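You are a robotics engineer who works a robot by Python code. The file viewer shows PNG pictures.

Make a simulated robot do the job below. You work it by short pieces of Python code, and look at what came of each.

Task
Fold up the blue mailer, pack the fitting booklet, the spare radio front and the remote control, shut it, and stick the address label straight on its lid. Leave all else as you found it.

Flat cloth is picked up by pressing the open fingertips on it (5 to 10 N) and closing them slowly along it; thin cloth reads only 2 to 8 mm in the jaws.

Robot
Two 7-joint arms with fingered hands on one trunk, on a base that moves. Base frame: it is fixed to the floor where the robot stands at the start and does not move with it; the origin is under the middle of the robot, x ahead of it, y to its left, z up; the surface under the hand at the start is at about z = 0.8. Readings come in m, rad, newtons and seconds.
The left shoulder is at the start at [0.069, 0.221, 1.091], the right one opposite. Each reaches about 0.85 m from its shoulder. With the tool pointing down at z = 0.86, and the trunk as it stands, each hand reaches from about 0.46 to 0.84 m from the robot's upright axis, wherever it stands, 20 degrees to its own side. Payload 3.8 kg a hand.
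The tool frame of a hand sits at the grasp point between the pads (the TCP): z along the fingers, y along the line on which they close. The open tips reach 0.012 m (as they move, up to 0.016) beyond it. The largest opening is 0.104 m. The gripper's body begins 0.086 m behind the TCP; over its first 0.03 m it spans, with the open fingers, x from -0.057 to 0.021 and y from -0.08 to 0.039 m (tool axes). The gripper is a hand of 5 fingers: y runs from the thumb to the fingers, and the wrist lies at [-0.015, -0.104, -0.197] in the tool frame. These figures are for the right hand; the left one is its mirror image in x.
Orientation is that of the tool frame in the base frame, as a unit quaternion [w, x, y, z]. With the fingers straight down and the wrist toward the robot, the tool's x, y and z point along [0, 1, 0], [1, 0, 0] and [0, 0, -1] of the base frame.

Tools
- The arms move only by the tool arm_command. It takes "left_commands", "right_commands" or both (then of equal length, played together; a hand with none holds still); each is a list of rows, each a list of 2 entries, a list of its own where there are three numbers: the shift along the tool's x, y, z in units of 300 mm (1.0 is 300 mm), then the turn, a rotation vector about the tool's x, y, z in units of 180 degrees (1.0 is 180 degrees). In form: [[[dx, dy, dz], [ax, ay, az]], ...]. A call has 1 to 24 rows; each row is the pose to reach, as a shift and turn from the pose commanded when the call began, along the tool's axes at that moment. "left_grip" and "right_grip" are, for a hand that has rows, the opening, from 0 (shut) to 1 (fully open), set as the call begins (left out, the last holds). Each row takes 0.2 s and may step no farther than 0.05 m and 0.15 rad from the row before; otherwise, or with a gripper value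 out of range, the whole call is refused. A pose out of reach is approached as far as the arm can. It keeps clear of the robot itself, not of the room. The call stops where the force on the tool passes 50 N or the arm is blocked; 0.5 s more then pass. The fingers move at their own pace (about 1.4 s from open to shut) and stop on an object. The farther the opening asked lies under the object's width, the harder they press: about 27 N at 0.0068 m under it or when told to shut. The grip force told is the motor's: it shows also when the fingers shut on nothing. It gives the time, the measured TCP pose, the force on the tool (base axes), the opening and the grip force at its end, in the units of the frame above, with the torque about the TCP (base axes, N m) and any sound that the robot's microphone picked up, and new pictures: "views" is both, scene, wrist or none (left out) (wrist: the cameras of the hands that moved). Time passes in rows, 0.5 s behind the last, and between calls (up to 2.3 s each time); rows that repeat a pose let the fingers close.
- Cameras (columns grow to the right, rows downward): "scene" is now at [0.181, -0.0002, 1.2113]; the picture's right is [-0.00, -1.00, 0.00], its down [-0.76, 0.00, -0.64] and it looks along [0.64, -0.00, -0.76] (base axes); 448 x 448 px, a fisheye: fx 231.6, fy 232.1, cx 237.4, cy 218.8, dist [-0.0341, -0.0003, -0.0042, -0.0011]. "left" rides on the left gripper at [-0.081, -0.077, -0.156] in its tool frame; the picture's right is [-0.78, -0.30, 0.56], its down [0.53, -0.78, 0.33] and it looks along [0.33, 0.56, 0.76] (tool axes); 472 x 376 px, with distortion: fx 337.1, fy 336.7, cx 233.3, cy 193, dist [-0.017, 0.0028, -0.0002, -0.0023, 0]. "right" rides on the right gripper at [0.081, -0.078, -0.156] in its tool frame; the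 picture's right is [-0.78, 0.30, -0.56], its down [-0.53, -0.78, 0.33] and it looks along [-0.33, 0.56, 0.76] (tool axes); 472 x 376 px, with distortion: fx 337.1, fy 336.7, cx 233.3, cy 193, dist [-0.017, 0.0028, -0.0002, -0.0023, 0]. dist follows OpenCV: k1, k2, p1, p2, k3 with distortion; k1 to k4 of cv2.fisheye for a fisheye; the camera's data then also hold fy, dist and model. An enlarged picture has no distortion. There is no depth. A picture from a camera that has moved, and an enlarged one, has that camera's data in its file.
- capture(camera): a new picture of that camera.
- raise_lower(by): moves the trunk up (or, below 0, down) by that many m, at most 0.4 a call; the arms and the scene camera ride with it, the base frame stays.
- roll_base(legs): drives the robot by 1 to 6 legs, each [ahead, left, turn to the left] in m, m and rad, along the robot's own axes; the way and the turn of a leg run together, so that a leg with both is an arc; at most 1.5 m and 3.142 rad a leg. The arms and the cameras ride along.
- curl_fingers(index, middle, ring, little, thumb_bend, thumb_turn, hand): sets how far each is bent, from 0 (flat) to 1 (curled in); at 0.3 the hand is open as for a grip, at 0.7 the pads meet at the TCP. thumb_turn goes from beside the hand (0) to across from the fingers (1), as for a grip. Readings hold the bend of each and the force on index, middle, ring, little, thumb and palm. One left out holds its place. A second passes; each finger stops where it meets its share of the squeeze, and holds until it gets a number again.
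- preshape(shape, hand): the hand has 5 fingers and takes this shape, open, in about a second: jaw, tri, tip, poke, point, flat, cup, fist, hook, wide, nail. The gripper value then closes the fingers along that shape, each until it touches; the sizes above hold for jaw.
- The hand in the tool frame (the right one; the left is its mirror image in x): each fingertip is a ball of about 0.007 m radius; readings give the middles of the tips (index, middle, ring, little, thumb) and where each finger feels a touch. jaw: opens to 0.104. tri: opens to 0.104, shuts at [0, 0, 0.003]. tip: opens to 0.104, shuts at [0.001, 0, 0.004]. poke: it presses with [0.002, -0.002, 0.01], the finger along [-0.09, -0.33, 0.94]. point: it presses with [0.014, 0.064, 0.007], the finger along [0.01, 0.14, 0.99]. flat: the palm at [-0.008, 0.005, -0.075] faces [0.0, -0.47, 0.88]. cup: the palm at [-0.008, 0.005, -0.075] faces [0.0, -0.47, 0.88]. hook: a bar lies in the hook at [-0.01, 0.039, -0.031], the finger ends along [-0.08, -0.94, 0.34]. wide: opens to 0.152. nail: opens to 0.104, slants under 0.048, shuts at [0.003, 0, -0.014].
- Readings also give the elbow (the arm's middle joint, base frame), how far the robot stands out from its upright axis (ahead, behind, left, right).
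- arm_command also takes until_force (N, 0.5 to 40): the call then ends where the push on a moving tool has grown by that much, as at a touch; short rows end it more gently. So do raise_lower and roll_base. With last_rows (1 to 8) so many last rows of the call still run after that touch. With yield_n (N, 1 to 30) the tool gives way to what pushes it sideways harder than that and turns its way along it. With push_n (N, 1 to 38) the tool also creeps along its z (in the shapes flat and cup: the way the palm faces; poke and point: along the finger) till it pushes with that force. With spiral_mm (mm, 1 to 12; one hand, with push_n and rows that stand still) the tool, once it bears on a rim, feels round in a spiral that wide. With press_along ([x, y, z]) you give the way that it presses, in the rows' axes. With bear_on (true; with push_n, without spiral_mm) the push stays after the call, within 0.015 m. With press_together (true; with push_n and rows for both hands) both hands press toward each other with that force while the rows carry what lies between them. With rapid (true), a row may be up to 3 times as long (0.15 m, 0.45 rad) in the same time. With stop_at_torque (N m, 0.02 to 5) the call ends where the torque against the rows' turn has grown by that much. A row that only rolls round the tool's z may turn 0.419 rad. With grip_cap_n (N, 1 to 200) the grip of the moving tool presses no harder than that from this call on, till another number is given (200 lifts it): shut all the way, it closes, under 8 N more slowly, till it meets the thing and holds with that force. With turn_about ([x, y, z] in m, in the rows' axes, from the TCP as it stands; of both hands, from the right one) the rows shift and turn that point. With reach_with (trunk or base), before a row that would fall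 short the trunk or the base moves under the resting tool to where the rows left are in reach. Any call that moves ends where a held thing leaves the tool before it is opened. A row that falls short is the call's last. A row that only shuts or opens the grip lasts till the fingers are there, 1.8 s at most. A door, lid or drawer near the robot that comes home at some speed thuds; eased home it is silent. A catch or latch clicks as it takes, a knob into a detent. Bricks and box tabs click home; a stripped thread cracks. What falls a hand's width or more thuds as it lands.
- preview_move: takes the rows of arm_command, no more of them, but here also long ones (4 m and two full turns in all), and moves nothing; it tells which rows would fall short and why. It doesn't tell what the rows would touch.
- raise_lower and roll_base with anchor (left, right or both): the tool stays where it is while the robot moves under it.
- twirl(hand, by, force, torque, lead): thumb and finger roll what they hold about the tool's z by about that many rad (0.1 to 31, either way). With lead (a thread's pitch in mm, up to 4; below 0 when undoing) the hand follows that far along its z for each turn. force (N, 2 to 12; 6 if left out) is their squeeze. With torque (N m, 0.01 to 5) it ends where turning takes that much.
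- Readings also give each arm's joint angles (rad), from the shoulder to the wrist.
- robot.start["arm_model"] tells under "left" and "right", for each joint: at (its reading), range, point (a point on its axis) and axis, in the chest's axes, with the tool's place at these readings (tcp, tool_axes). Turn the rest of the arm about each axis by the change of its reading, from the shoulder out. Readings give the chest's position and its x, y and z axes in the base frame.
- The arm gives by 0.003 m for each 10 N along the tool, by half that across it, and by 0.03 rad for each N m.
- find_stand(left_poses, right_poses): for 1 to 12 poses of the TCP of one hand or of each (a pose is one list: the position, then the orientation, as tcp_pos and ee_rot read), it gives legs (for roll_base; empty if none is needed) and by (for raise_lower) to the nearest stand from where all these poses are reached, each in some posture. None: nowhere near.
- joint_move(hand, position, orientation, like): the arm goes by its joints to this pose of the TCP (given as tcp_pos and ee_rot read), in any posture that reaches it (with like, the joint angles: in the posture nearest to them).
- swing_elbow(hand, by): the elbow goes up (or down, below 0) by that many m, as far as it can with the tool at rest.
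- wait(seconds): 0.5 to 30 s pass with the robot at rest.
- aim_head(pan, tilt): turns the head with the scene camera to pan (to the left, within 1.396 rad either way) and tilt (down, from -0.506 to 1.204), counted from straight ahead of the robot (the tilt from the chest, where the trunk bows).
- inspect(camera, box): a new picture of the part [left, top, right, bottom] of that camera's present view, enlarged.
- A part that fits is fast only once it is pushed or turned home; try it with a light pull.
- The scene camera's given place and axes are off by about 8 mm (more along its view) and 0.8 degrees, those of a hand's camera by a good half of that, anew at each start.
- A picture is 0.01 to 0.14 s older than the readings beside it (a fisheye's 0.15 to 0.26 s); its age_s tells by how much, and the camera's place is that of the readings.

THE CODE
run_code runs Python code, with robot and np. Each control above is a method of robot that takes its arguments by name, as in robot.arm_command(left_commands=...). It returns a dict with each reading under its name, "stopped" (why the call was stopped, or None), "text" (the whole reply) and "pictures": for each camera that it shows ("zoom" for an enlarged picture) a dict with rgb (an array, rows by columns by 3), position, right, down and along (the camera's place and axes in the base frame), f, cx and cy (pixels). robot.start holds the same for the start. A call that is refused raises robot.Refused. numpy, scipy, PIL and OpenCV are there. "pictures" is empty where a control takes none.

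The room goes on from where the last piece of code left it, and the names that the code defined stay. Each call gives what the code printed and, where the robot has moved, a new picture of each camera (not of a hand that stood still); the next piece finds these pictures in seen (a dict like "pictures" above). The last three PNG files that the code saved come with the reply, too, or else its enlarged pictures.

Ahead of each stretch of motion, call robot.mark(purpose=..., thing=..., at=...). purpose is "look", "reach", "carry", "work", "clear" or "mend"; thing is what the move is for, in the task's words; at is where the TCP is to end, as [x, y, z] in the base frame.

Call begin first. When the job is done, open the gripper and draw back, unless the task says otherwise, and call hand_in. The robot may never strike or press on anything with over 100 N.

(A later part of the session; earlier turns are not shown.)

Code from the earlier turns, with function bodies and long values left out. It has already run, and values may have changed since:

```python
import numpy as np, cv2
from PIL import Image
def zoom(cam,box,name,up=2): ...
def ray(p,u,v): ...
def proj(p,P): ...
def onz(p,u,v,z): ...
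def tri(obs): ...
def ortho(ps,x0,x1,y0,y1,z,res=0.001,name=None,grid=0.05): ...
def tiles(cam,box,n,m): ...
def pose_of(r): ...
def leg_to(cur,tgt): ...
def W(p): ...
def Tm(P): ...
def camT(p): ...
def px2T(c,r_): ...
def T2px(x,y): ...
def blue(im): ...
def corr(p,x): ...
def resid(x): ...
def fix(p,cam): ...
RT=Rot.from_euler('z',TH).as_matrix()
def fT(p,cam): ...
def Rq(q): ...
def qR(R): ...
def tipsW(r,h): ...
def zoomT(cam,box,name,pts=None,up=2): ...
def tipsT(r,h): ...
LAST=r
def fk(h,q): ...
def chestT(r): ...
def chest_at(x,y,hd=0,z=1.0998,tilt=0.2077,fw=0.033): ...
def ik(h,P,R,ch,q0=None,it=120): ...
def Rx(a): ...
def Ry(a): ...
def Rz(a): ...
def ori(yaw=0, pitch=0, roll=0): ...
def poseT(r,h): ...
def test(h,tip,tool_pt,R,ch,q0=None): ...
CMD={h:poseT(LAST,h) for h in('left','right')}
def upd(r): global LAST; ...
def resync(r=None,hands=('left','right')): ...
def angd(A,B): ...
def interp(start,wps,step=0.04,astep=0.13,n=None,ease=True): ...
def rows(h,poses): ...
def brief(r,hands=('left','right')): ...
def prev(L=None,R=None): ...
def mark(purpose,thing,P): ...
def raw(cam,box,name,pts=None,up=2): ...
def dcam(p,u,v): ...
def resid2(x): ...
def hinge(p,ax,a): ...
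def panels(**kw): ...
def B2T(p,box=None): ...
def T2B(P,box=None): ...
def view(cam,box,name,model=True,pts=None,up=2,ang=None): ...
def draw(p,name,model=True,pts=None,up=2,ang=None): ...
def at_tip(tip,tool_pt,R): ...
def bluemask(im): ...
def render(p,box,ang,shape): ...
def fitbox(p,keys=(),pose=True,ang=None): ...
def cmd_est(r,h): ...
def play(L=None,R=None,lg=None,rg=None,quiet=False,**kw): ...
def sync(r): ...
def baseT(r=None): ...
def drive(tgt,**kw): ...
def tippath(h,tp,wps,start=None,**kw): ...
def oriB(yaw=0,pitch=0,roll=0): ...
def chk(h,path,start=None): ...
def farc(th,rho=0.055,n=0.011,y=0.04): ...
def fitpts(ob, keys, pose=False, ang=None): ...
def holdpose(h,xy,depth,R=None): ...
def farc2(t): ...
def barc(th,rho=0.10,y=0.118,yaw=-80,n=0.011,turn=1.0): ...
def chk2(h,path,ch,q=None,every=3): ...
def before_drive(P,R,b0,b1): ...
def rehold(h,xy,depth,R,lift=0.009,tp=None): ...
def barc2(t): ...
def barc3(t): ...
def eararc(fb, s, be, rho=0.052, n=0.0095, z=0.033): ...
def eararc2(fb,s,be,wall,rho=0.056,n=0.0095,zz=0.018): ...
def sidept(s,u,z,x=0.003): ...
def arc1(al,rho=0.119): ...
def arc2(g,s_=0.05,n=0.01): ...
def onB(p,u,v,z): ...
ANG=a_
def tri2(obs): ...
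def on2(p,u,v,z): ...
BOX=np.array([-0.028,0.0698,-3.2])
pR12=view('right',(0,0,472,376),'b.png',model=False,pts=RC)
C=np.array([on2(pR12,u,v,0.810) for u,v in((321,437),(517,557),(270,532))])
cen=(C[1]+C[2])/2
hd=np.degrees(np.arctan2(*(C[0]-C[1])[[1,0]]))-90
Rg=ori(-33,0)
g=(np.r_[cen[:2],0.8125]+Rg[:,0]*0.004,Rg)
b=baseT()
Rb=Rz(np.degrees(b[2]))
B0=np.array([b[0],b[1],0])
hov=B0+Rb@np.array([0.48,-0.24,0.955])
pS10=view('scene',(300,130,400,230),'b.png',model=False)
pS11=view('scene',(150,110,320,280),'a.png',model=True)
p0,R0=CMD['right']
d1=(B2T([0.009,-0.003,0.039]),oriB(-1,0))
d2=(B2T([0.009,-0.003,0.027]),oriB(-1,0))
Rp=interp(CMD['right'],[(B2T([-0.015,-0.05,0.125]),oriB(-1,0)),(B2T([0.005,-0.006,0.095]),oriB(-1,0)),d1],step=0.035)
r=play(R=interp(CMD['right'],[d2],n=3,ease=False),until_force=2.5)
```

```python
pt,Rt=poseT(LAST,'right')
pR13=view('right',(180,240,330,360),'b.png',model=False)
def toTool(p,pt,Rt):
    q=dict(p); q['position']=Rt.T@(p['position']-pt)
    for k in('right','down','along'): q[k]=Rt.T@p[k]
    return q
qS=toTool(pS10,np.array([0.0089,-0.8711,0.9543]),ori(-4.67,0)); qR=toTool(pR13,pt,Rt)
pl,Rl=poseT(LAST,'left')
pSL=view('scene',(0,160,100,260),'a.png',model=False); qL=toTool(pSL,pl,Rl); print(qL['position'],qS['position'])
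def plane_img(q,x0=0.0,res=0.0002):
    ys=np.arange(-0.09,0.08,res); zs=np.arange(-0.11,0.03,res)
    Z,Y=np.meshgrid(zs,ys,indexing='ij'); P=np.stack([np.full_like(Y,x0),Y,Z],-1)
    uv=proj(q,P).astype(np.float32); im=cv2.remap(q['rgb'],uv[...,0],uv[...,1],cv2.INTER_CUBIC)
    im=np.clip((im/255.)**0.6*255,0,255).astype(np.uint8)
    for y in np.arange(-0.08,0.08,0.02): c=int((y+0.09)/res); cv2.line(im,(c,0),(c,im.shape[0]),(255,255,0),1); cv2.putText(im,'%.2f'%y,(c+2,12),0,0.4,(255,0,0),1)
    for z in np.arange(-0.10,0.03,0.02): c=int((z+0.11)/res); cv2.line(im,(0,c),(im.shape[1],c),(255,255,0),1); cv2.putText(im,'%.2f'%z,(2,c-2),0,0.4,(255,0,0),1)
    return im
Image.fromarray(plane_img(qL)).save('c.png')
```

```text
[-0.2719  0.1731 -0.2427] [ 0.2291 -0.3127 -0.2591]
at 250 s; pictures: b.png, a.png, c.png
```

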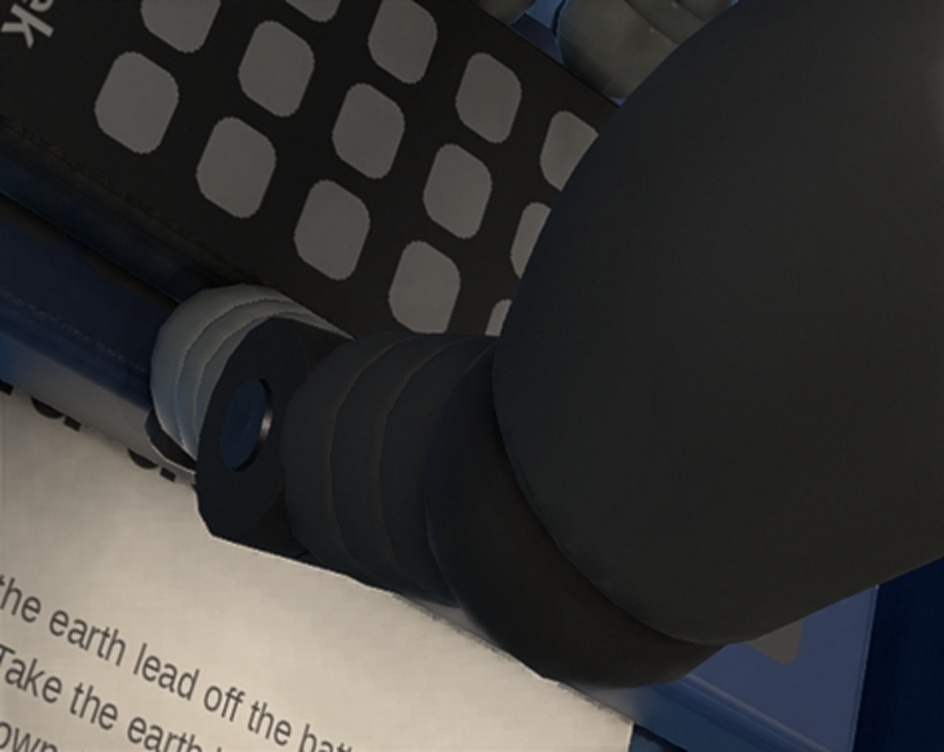

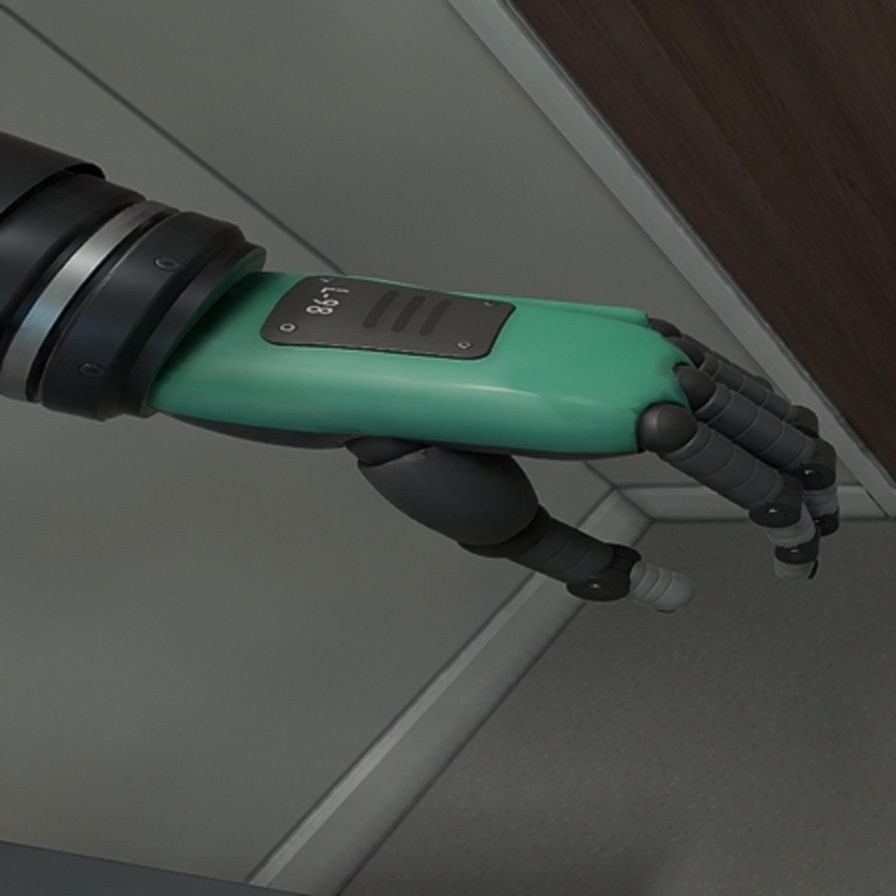

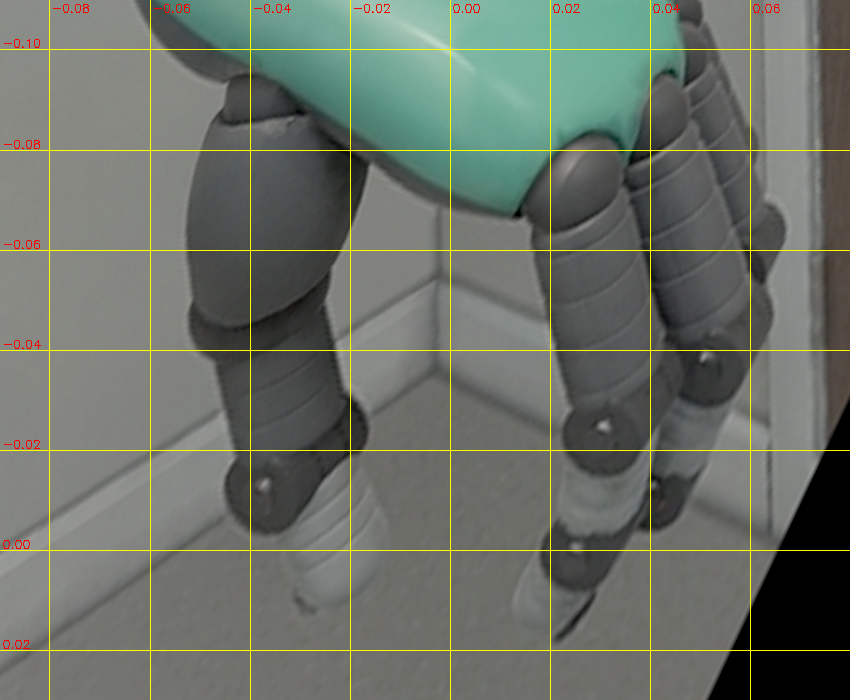

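```python
mark('clear','remote control',B2T([0.0,0,0.12]))
r=play(R=[CMD['right']],rg=0.29,quiet=True); print(r['right_finger_gap'],r['right_finger forces'])
TH_=np.array([0,-0.026,0.003])   # thumb ball at gap .035
def lidpt(s,y=0,ang=None):
    a=ANG if ang is None else ang
    b=np.radians(90-a['b']); H=np.array([0.0745+0.071*np.sin(b),y,0.071*np.cos(b)]); t=b-np.radians(a['lid'])
    return H+s*np.array([np.sin(t),0,np.cos(t)])
E0=lidpt(0.2095,0.025); print(E0)
Rt_=oriB(0,50)
preR=at_tip(B2T(E0+[0.021,0,0.016]),TH_,Rt_)
p0,R0=CMD['right']
Rp=interp(CMD['right'],[(B2T([0.006,-0.003,0.075]),R0),(B2T([-0.01,0.0,0.17]),oriB(0,15)),(B2T([0.0,0.015,0.29]),oriB(0,42)),(B2T([0.05,0.022,0.322]),Rt_),preR],step=0.04,astep=0.12)
preL=(B2T(lidpt(0.113,0.20)),oriB(0,0,-82))
Lp=interp(CMD['left'],[(B2T([0.03,0.255,0.185]),oriB(-15,0,-65)),preL],n=len(Rp))
chk('right',Rp); chk('left',Lp); print(T2B(preR[0]))
print(prev(L=Lp,R=Rp))
```

```text
0.0431 [0.1, 0.1, 0.0, 0.0, 0.1, 0.0]
[0.0892 0.025  0.2801]
right 12 rows; max step 0.040 ang 0.119 ikerr 0.0001 q [ 1.79  0.37 -1.36  1.76  0.12 -1.47  1.36] elbow [-0.2  -0.23  1.1 ] wrist [-0.12  0.09  1.17]
left 12 rows; max step 0.032 ang 0.163 ikerr 0.0002 q [ 0.78  0.71 -0.24  1.45  1.96 -0.96  0.4 ] elbow [-0.34  0.48  0.92] wrist [-0.03  0.47  1.  ]
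[0.1246 0.025  0.318 ]
every row is in reach
left fingertips at the last pose, as now bent (base frame): [[0.748, 0.774, 0.993], [0.749, 0.777, 0.976], [0.752, 0.782, 0.96], [0.758, 0.795, 0.946], [0.705, 0.791, 0.987]]
right fingertips at the last pose, as now bent (base frame): [[0.732, 0.602, 1.138], [0.726, 0.586, 1.138], [0.718, 0.572, 1.141], [0.705, 0.559, 1.149], [0.693, 0.609, 1.093]]
None
at 251 s; pictures: scene, right
```

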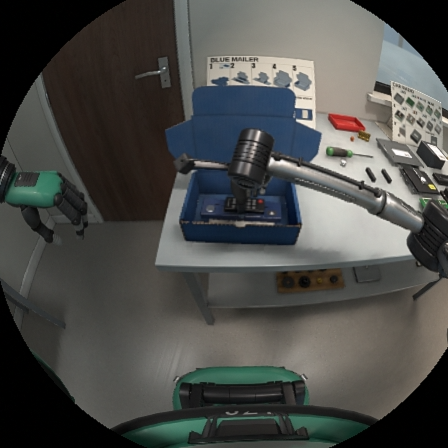

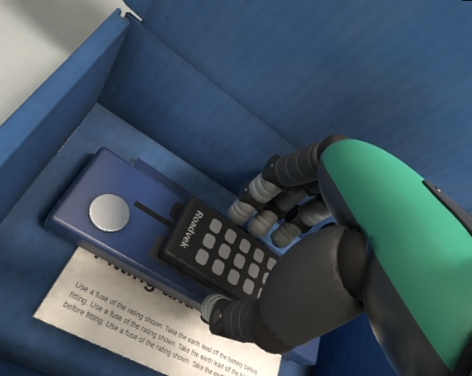

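```python
Rp=interp(CMD['right'],[(B2T([0.006,-0.003,0.075]),R0),(B2T([-0.01,0.0,0.17]),oriB(0,15)),(B2T([0.0,0.015,0.295]),oriB(0,42)),(B2T([0.05,0.022,0.328]),Rt_),(preR[0]+[0,0,0.003],Rt_)],n=16)
Lp=interp(CMD['left'],[(B2T([0.03,0.255,0.185]),oriB(-15,0,-65)),preL],n=16)
mark('reach','mailer lid tuck flap',preR[0])
r=play(L=Lp,R=Rp,lg=0.42)
print(np.round(T2B(tipsT(r,'right')),4)); print(np.round(T2B(tipsT(r,'left')),4))
pS12=view('scene',(130,40,350,260),'a.png',model=True)
pL12=view('left',(0,0,472,376),'c.png',model=True)
pR14=view('right',(0,0,472,376),'b.png',model=True)
```

```text
off target left [-0.0035  0.0031  0.002 ] 0.007
  off target right [-0.0002 -0.0007 -0.0039] 0.007
t 255.1 stopped: None
  left [0.0635 0.2677 0.989 ] F [-1.  -0.4  0.6] gap 0.0425 ff [0.0, 0.0, 0.0, 0.0, 0.0, 0.1] q [ 0.77  0.7  -0.22  1.46  1.94 -0.98  0.4 ]
  right [0.0976 0.0871 1.1203] F [-0.3  0.3 -0.2] gap 0.0434 ff [0.0, 0.0, 0.0, 0.0, 0.0, 0.0] q [ 1.76  0.37 -1.34  1.76  0.11 -1.47  1.34]
   ["left joints allow a turn about the tool's z of: [1.396, -1.92]", "right joints allow a turn about the tool's z of: [1.047, -3.84]"]
[[ 0.1463  0.031   0.3361]
 [ 0.1462  0.0133  0.3367]
 [ 0.1433 -0.0034  0.3393]
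 [ 0.1363 -0.0186  0.3496]
 [ 0.1061  0.0242  0.2909]]
[[0.1094 0.1983 0.191 ]
 [0.1091 0.2005 0.174 ]
 [0.1091 0.2071 0.1586]
 [0.1118 0.2216 0.1447]
 [0.0521 0.1999 0.1854]]
at 255 s; pictures: scene, right, left, a.png, c.png, b.png
```

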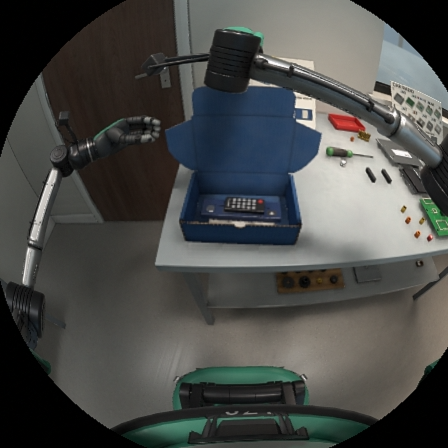

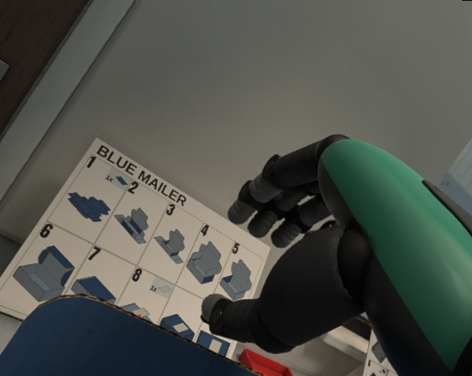

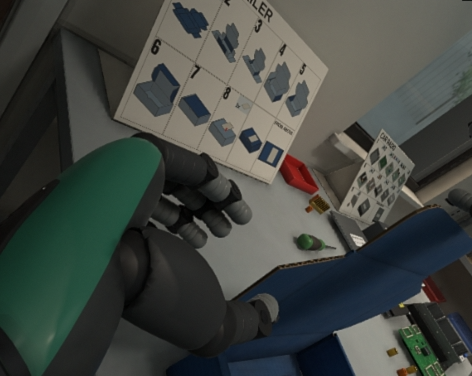

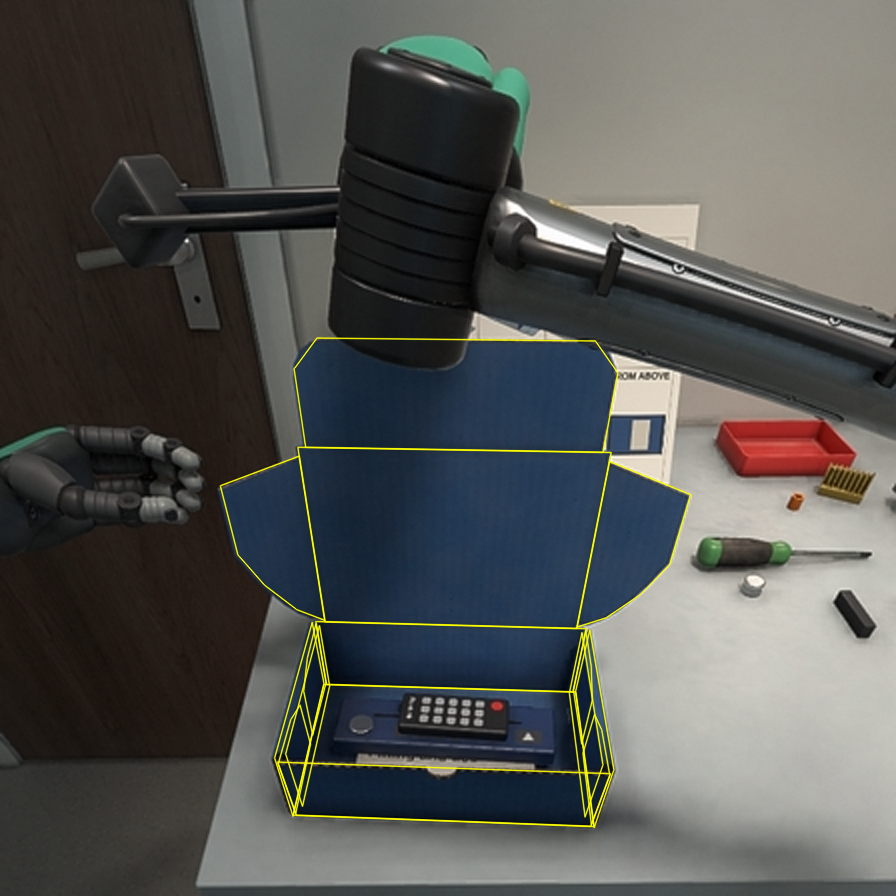

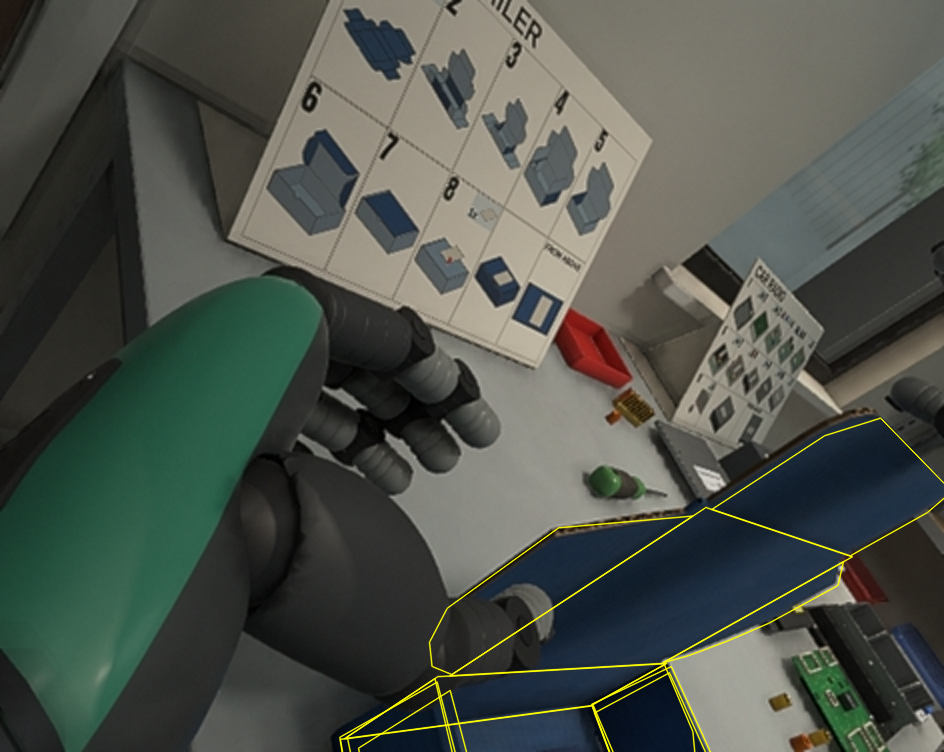

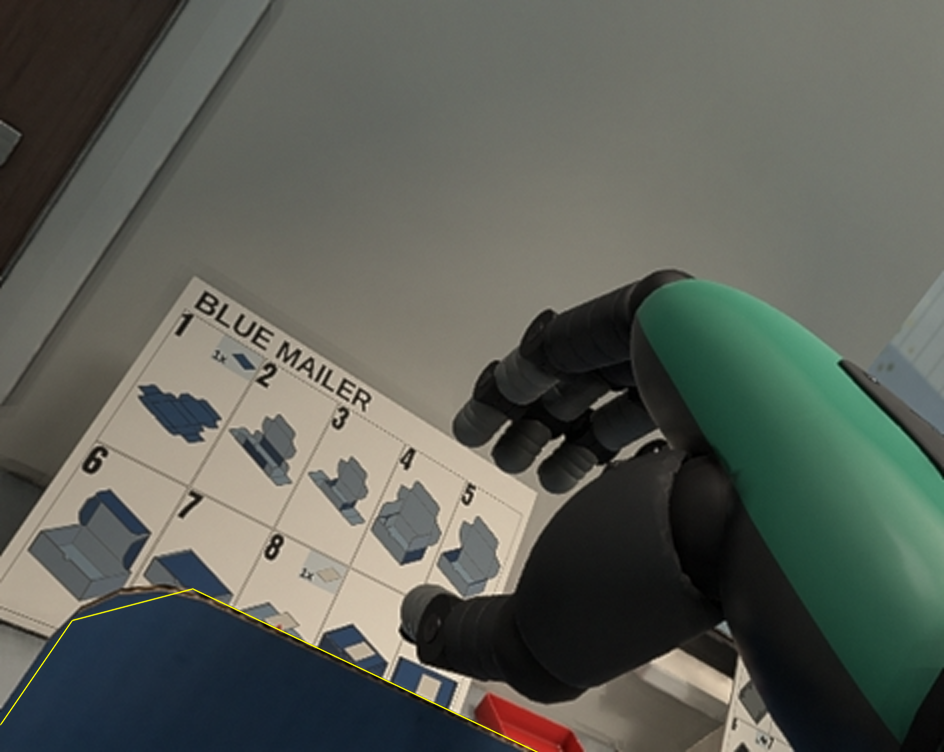

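```python
gL=(B2T(lidpt(0.113,0.121)),oriB(0,0,-82))
mark('reach','mailer lid',gL[0])
r=play(L=interp(CMD['left'],[gL],n=4),quiet=True)
r=play(L=[gL]*3,lg=0.0,grip_cap_n=18)
print(np.round(T2B(tipsT(r,'left')),4),r['left_gripper_force'],r['left_torque']); print(np.round(T2B(tipsT(r,'right')),4))
pS12=view('scene',(130,40,350,260),'a.png',model=True)
pL12=view('left',(0,0,472,376),'c.png',model=True)
pR14=view('right',(0,190,300,376),'b.png',model=True)
```

```text
off target left [ 0.0038  0.0005 -0.0008] 0.006
t 257.4 stopped: None
  left [0.0623 0.185  0.9862] F [-0.5 -0.5  0.2] gap 0.0195 ff [0.0, 0.0, 0.1, 0.1, 0.0, 0.0] q [ 0.78  0.62 -0.33  1.58  1.8  -0.83  0.53]
   ["left joints allow a turn about the tool's z of: [1.571, -2.094]"]
[[0.0996 0.115  0.1881]
 [0.0997 0.1175 0.1718]
 [0.0994 0.1239 0.1552]
 [0.1009 0.1373 0.142 ]
 [0.0658 0.1172 0.1826]] 0.1 [0.01, -0.02, 0.0]
[[ 0.1462  0.0309  0.3359]
 [ 0.1461  0.0132  0.3365]
 [ 0.1432 -0.0035  0.3391]
 [ 0.1362 -0.0187  0.3494]
 [ 0.106   0.0241  0.2907]]
at 258 s; pictures: scene, left, a.png, c.png, b.png
```

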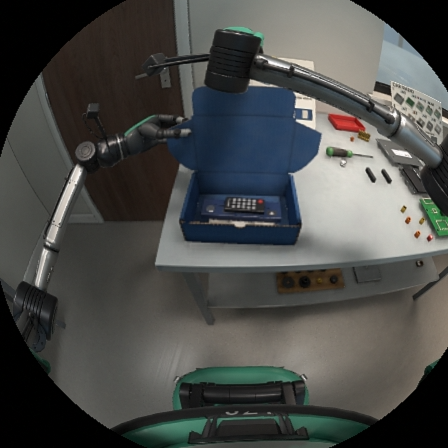

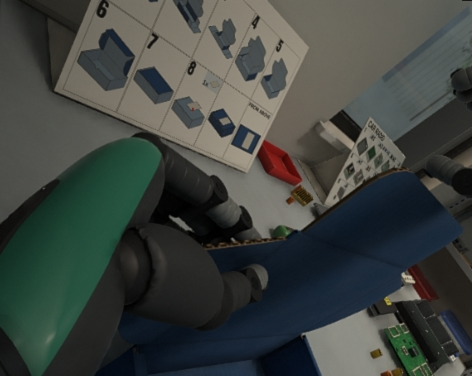

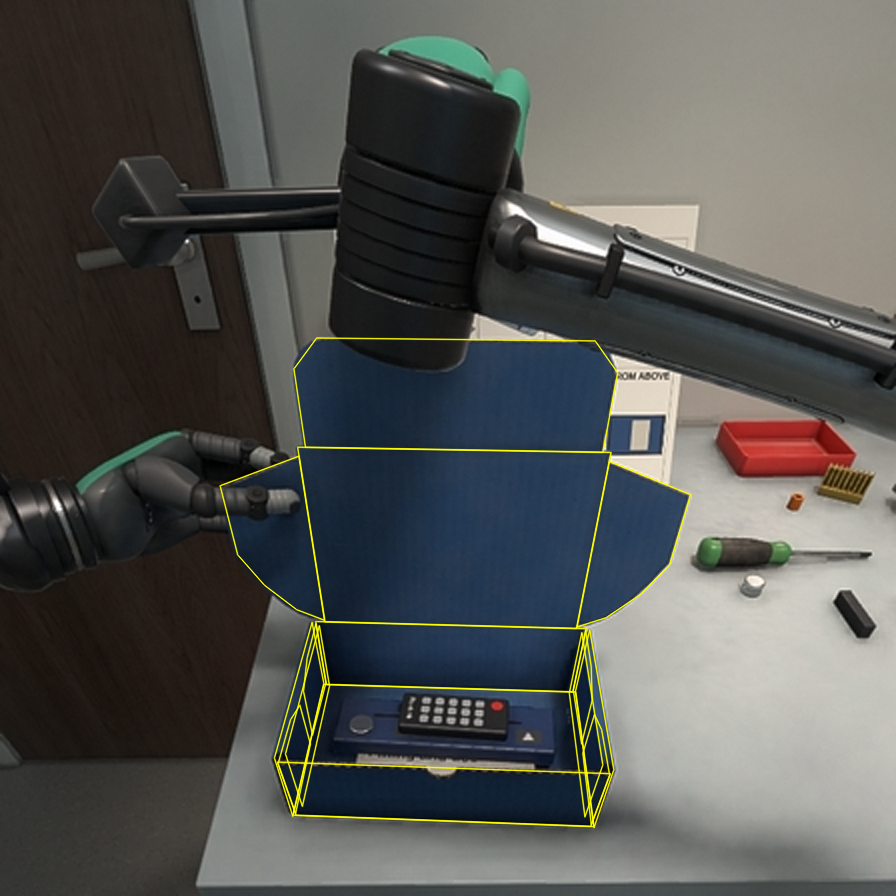

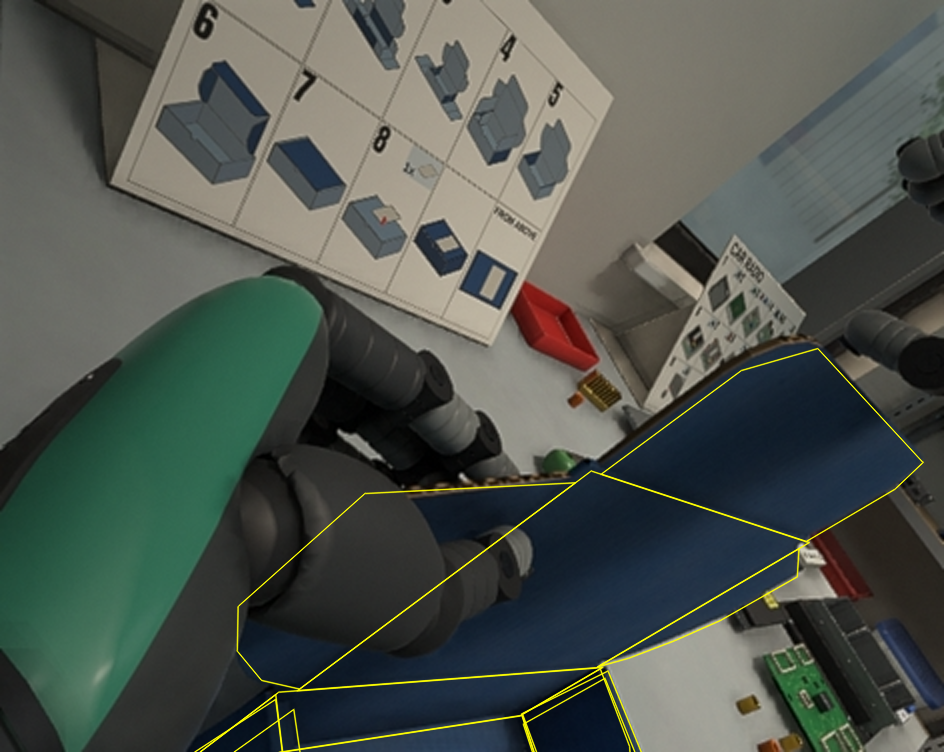

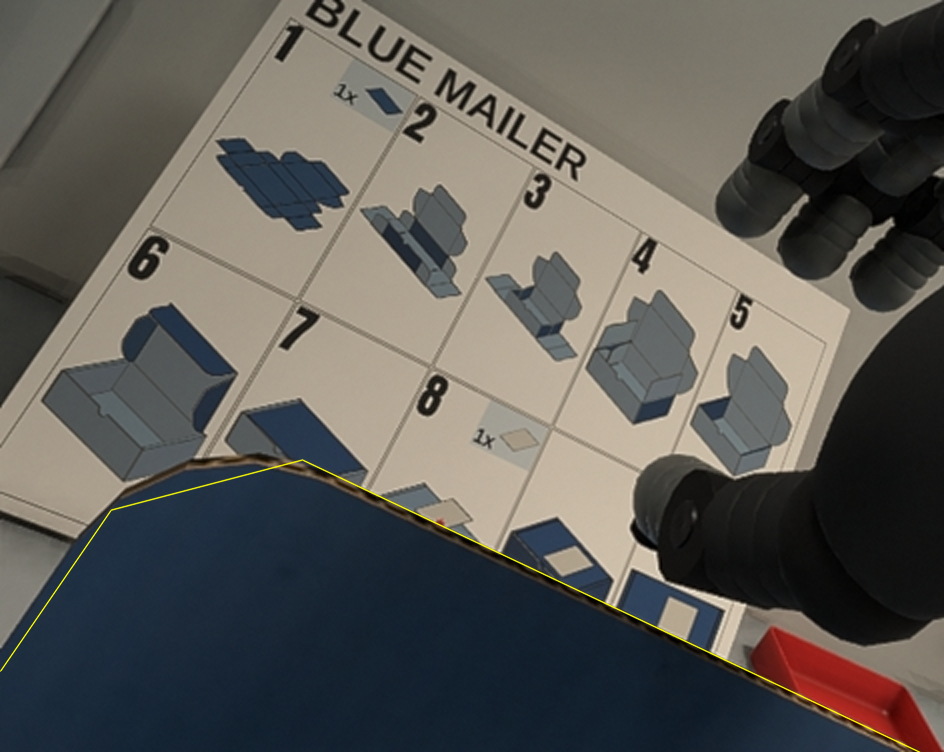

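```python
THr=np.array(LAST['right_fingertips'][4]); print(THr)
def tuckball(th,y=0.025,off=(0.020,0.001),d=0.047):
    C=lidpt(0.1445,y); t=np.radians(th-(90-ANG['b'])+ANG['lid'])
    u=np.array([-np.sin(t),0,np.cos(t)]); m=np.array([np.cos(t),0,np.sin(t)])
    o=np.array([off[0],0,off[1]])
    if o@m>0.0092: return C+0.065*u+o
    return C+d*u+0.0092*m
for th in(0,15,30,45,60,66,70,80,90,108): print(th,np.round(tuckball(th),4))
wps=[(B2T(tuckball(th)),Rt_) for th in(3,12,22,33,45)]
Rp=tippath('right',THr,wps,step=0.009)
chk('right',Rp)
mark('work','mailer lid tuck flap',at_tip(B2T(tuckball(108)),THr,Rt_)[0])
r=play(R=Rp); brief(r,('left',)); print(r['left_torque'])
pS12=view('scene',(130,40,350,260),'a.png',model=True,ang=dict(ANG,tuck=45))
pL12=view('left',(200,100,472,316),'c.png',model=True,ang=dict(ANG,tuck=45))
```

```text
[-0.0001 -0.0319  0.0029]
0 [0.1092 0.025  0.2811]
15 [0.0923 0.025  0.2798]
30 [0.0763 0.025  0.2741]
45 [0.0623 0.025  0.2645]
60 [0.0513 0.025  0.2516]
66 [0.0479 0.025  0.2457]
70 [0.0461 0.025  0.242 ]
80 [0.0421 0.025  0.2347]
90 [0.0393 0.025  0.2269]
108 [0.038  0.025  0.2119]
right 8 rows; max step 0.008 ang 0.004 ikerr 0.0002 q [ 1.72  0.4  -1.38  1.93  0.06 -1.6   1.39] elbow [-0.21 -0.23  1.08] wrist [-0.16  0.09  1.14]
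  off target right [-0.0021 -0.0009  0.0068] 0.019
t 260.0 stopped: None
  right [0.0509 0.0894 1.1032] F [ 0.  -0.5 11.5] gap 0.0408 ff [0.0, 0.1, 0.0, 0.0, 11.0, 0.0] q [ 1.73  0.39 -1.36  1.93  0.06 -1.61  1.39]
   ["right joints allow a turn about the tool's z of: [0.698, -4.363]", 'left_touch: [[-0.0058, -0.0001, 0.0041], [0.0109, -0.0017, 0.0035], [0.0275, -0.0021, 0.0025], [0.0431, -0.0022, -0.0123], [0.0012, -0.0046, 0.0031]]', 'right_touch: [-, -, -, -, [0.0002, -0.0357, -0.0008]]']
t 260.0 stopped: None
  left [0.0619 0.1845 0.9855] F [-1.1 -0.9  0.4] gap 0.0 ff [7.2, 4.0, 5.1, 1.2, 18.1, 0.0] q [ 0.77  0.62 -0.33  1.57  1.8  -0.83  0.52]
   ["right joints allow a turn about the tool's z of: [0.698, -4.363]", 'left_touch: [[-0.0058, -0.0001, 0.0041], [0.0109, -0.0017, 0.0035], [0.0275, -0.0021, 0.0025], [0.0431, -0.0022, -0.0123], [0.0012, -0.0046, 0.0031]]', 'right_touch: [-, -, -, -, [0.0002, -0.0357, -0.0008]]']
[-0.04, -0.17, -0.04]
at 261 s; pictures: scene, right, left, a.png, c.png
```

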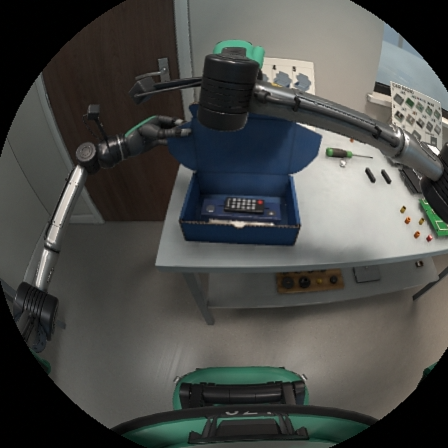

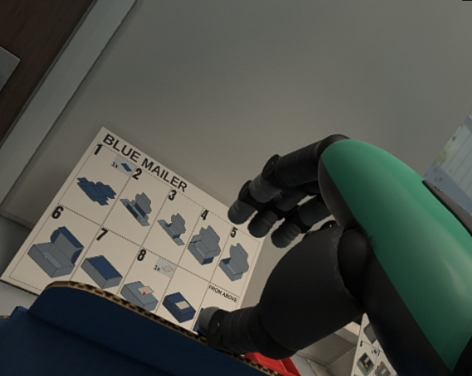

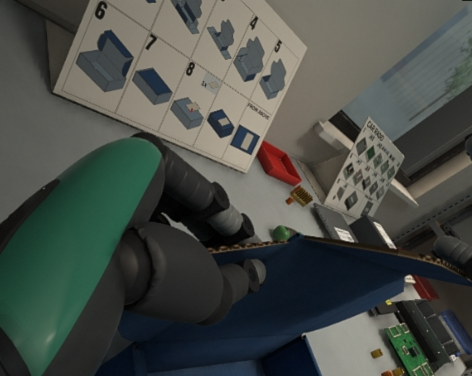

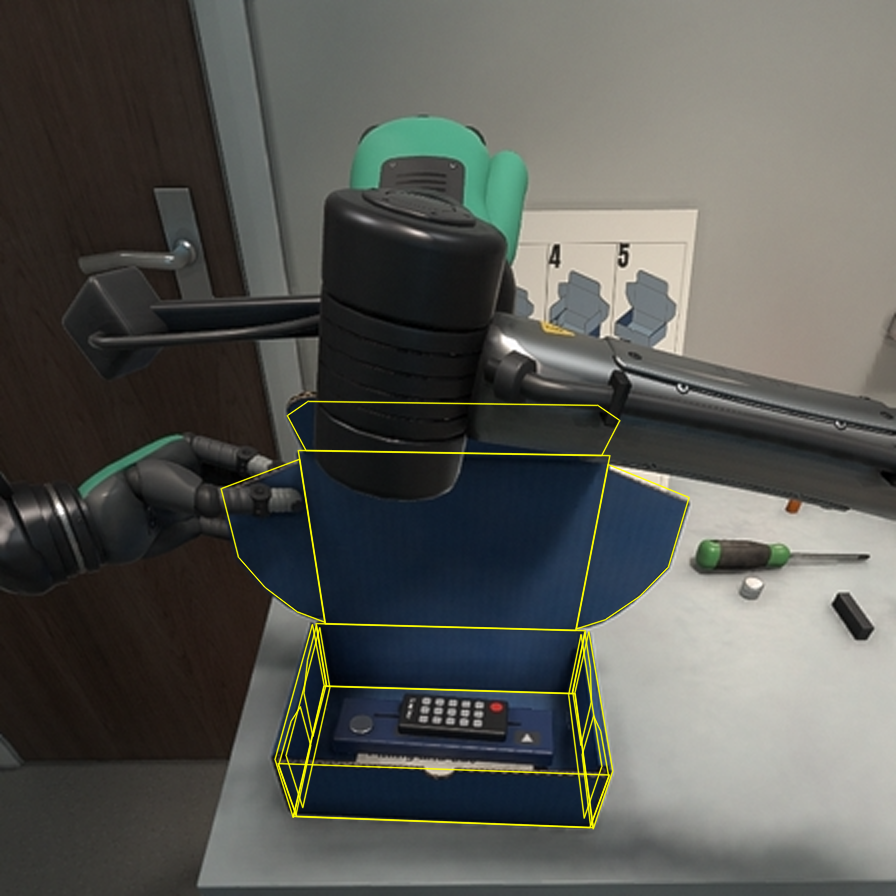

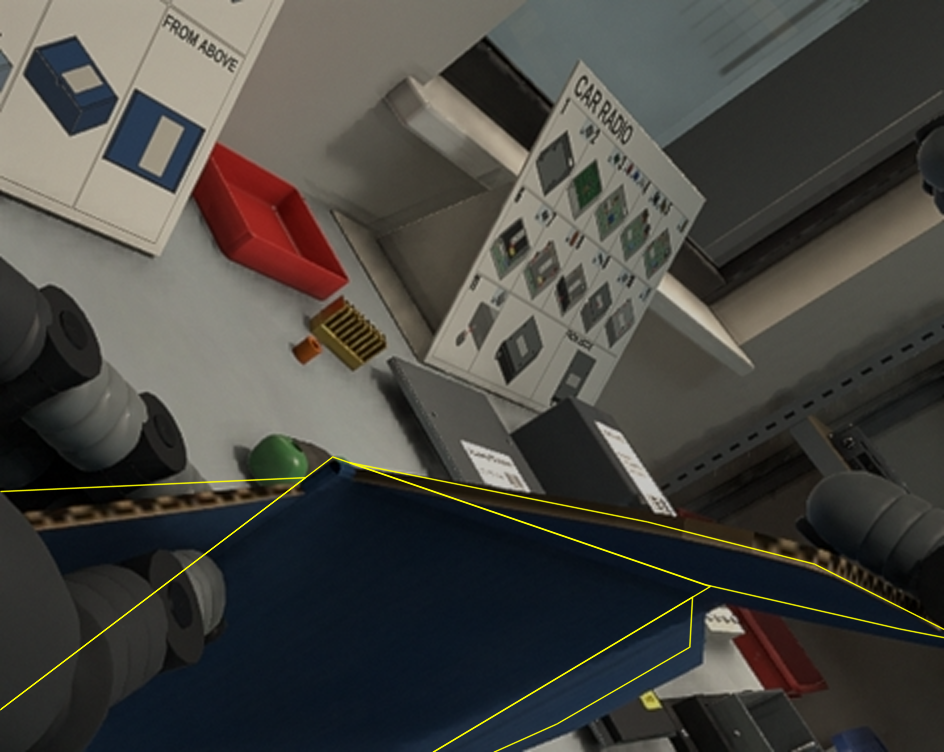

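```python
r=LAST; pt,Rt=poseT(r,'right'); C=lidpt(0.1445,0.025)
print('ball rel crease',np.round(T2B(tipsT(r,'right'))[4]-C,4),'touch',np.round(T2B(pt+Rt@np.array(r['right_touch'][4]))-C,4),'TCP',np.round(T2B(pt)-C,4))
F=Rz(-BOX[2])@RT.T@np.array(r['right_ft_force']); tq=Rz(-BOX[2])@RT.T@np.array(r['right_torque']); print(F,tq,'moment about crease',tq+np.cross(T2B(pt)-C,F))
pl,Rl=poseT(r,'left'); F=Rz(-BOX[2])@RT.T@np.array(r['left_ft_force']); tq=Rz(-BOX[2])@RT.T@np.array(r['left_torque']); print(F,tq)
print(r['right_fingertips'],r['right_bend'])
pL12=view('left',(400,215,472,315),'c.png',model=True,ang=dict(ANG,tuck=43))
pR14=view('right',(130,270,290,376),'b.png',model=False)
```

```text
ball rel crease [-0.0217  0.0003  0.0638] touch [-0.0315 -0.0004  0.0578] TCP [-0.0081 -0.001   0.0848]
[ 0.0647 -0.5058 11.5   ] [-0.0008  0.2846  0.03  ] moment about crease [0.0302 0.3827 0.0341]
[-1.0407 -0.9833  0.4   ] [ 0.0163 -0.1739 -0.04  ]
[[0.0067, 0.0286, 0.0044], [-0.011, 0.029, 0.0038], [-0.0277, 0.0291, -0.0001], [-0.0428, 0.0324, -0.0122], [0.0011, -0.0249, 0.0029]] [0.53, 0.53, 0.54, 0.53, 0.56, 1.0]
at 261 s; pictures: c.png, b.png
```

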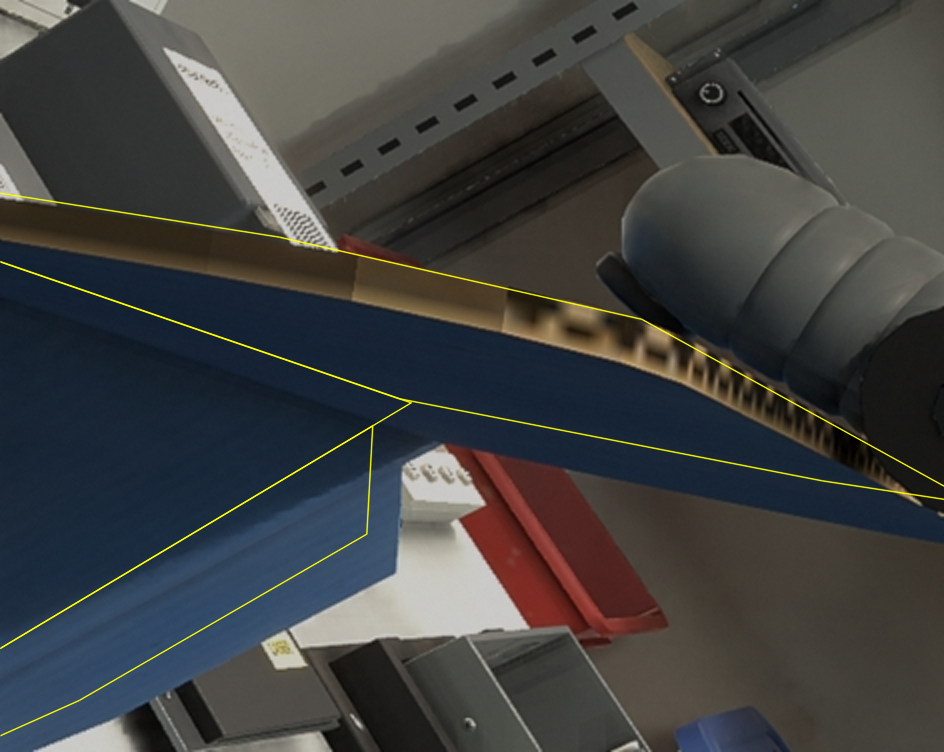

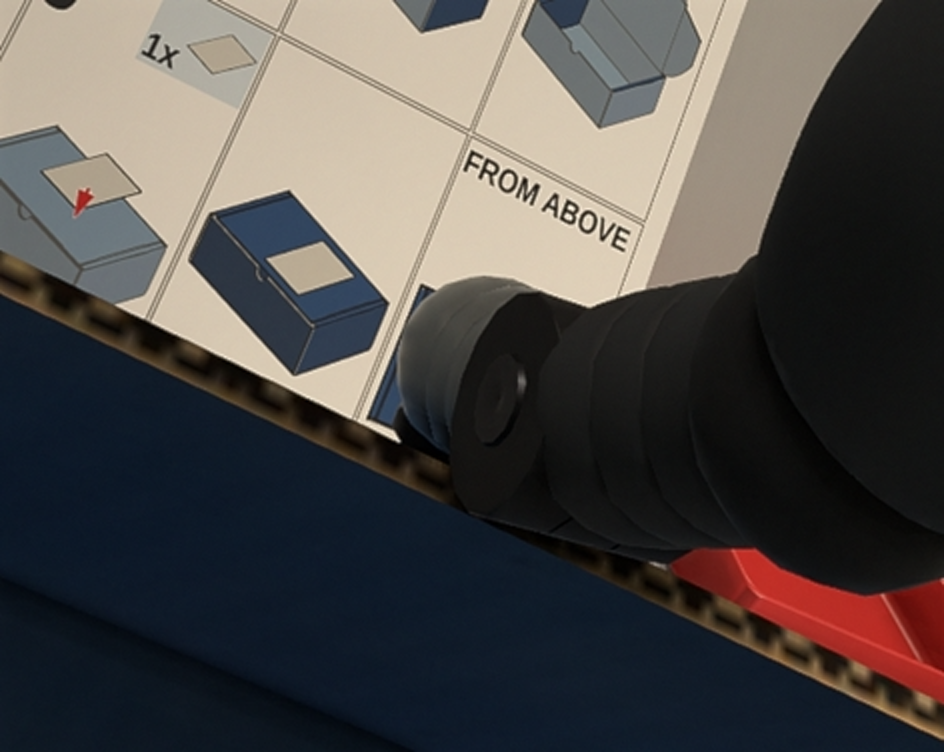

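```python
def rep_tuck(r):
    pt,Rt=poseT(r,'right'); C=lidpt(0.1445,0.025)
    tc=r['right_touch'][4]
    print('ball rel crease',np.round(T2B(tipsT(r,'right'))[4]-C,4),'touch',None if tc is None else np.round(T2B(pt+Rt@np.array(tc))-C,4))
    F=Rz(-BOX[2])@RT.T@np.array(r.get('right_mean force',r['right_ft_force'])); tq=Rz(-BOX[2])@RT.T@np.array(r['right_torque']); print('F',F,'moment about crease',np.round(tq+np.cross(T2B(pt)-C,F),3),'left tq',Rz(-BOX[2])@RT.T@np.array(r['left_torque']),r['left_ft_force'])
C=lidpt(0.1445,0.025)
wps=[(B2T(C+[x,0,z]),Rt_) for x,z in((-0.033,0.037),(-0.042,0.021))]
r=play(R=tippath('right',THr,wps,step=0.009)); rep_tuck(r)
pS12=view('scene',(130,40,350,260),'a.png',model=True,ang=dict(ANG,tuck=70))
pL12=view('left',(200,160,472,376),'c.png',model=True,ang=dict(ANG,tuck=70))
```

```text
off target right [ 0.0003 -0.0001 -0.0037] 0.011
t 262.2 stopped: None
  right [0.0355 0.0913 1.0629] F [ 0.5 -0.3  4.4] gap 0.0429 ff [0.0, 0.1, 0.1, 0.0, 4.2, 0.1] q [ 1.69  0.41 -1.42  2.    0.02 -1.64  1.43]
   ["right joints allow a turn about the tool's z of: [1.222, -4.538]", 'left_touch: [[-0.0057, 0.001, 0.0039], [0.01, -0.0001, 0.0037], [0.0281, -0.0022, 0.0014], [0.042, -0.0039, -0.0124], [0.0009, -0.0037, 0.0021]]', 'right_touch: [-, -, -, -, [0.0041, -0.0374, 0.0054]]']
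ball rel crease [-0.0395  0.0001  0.0201] touch [-0.0439  0.0038  0.0126]
F [ 0.5067 -0.2515  4.4   ] moment about crease [ 0.011  0.253 -0.024] left tq [-0.0184 -0.1961  0.03  ] [0.0, -1.4, -0.5]
at 262 s; pictures: scene, right, a.png, c.png
```

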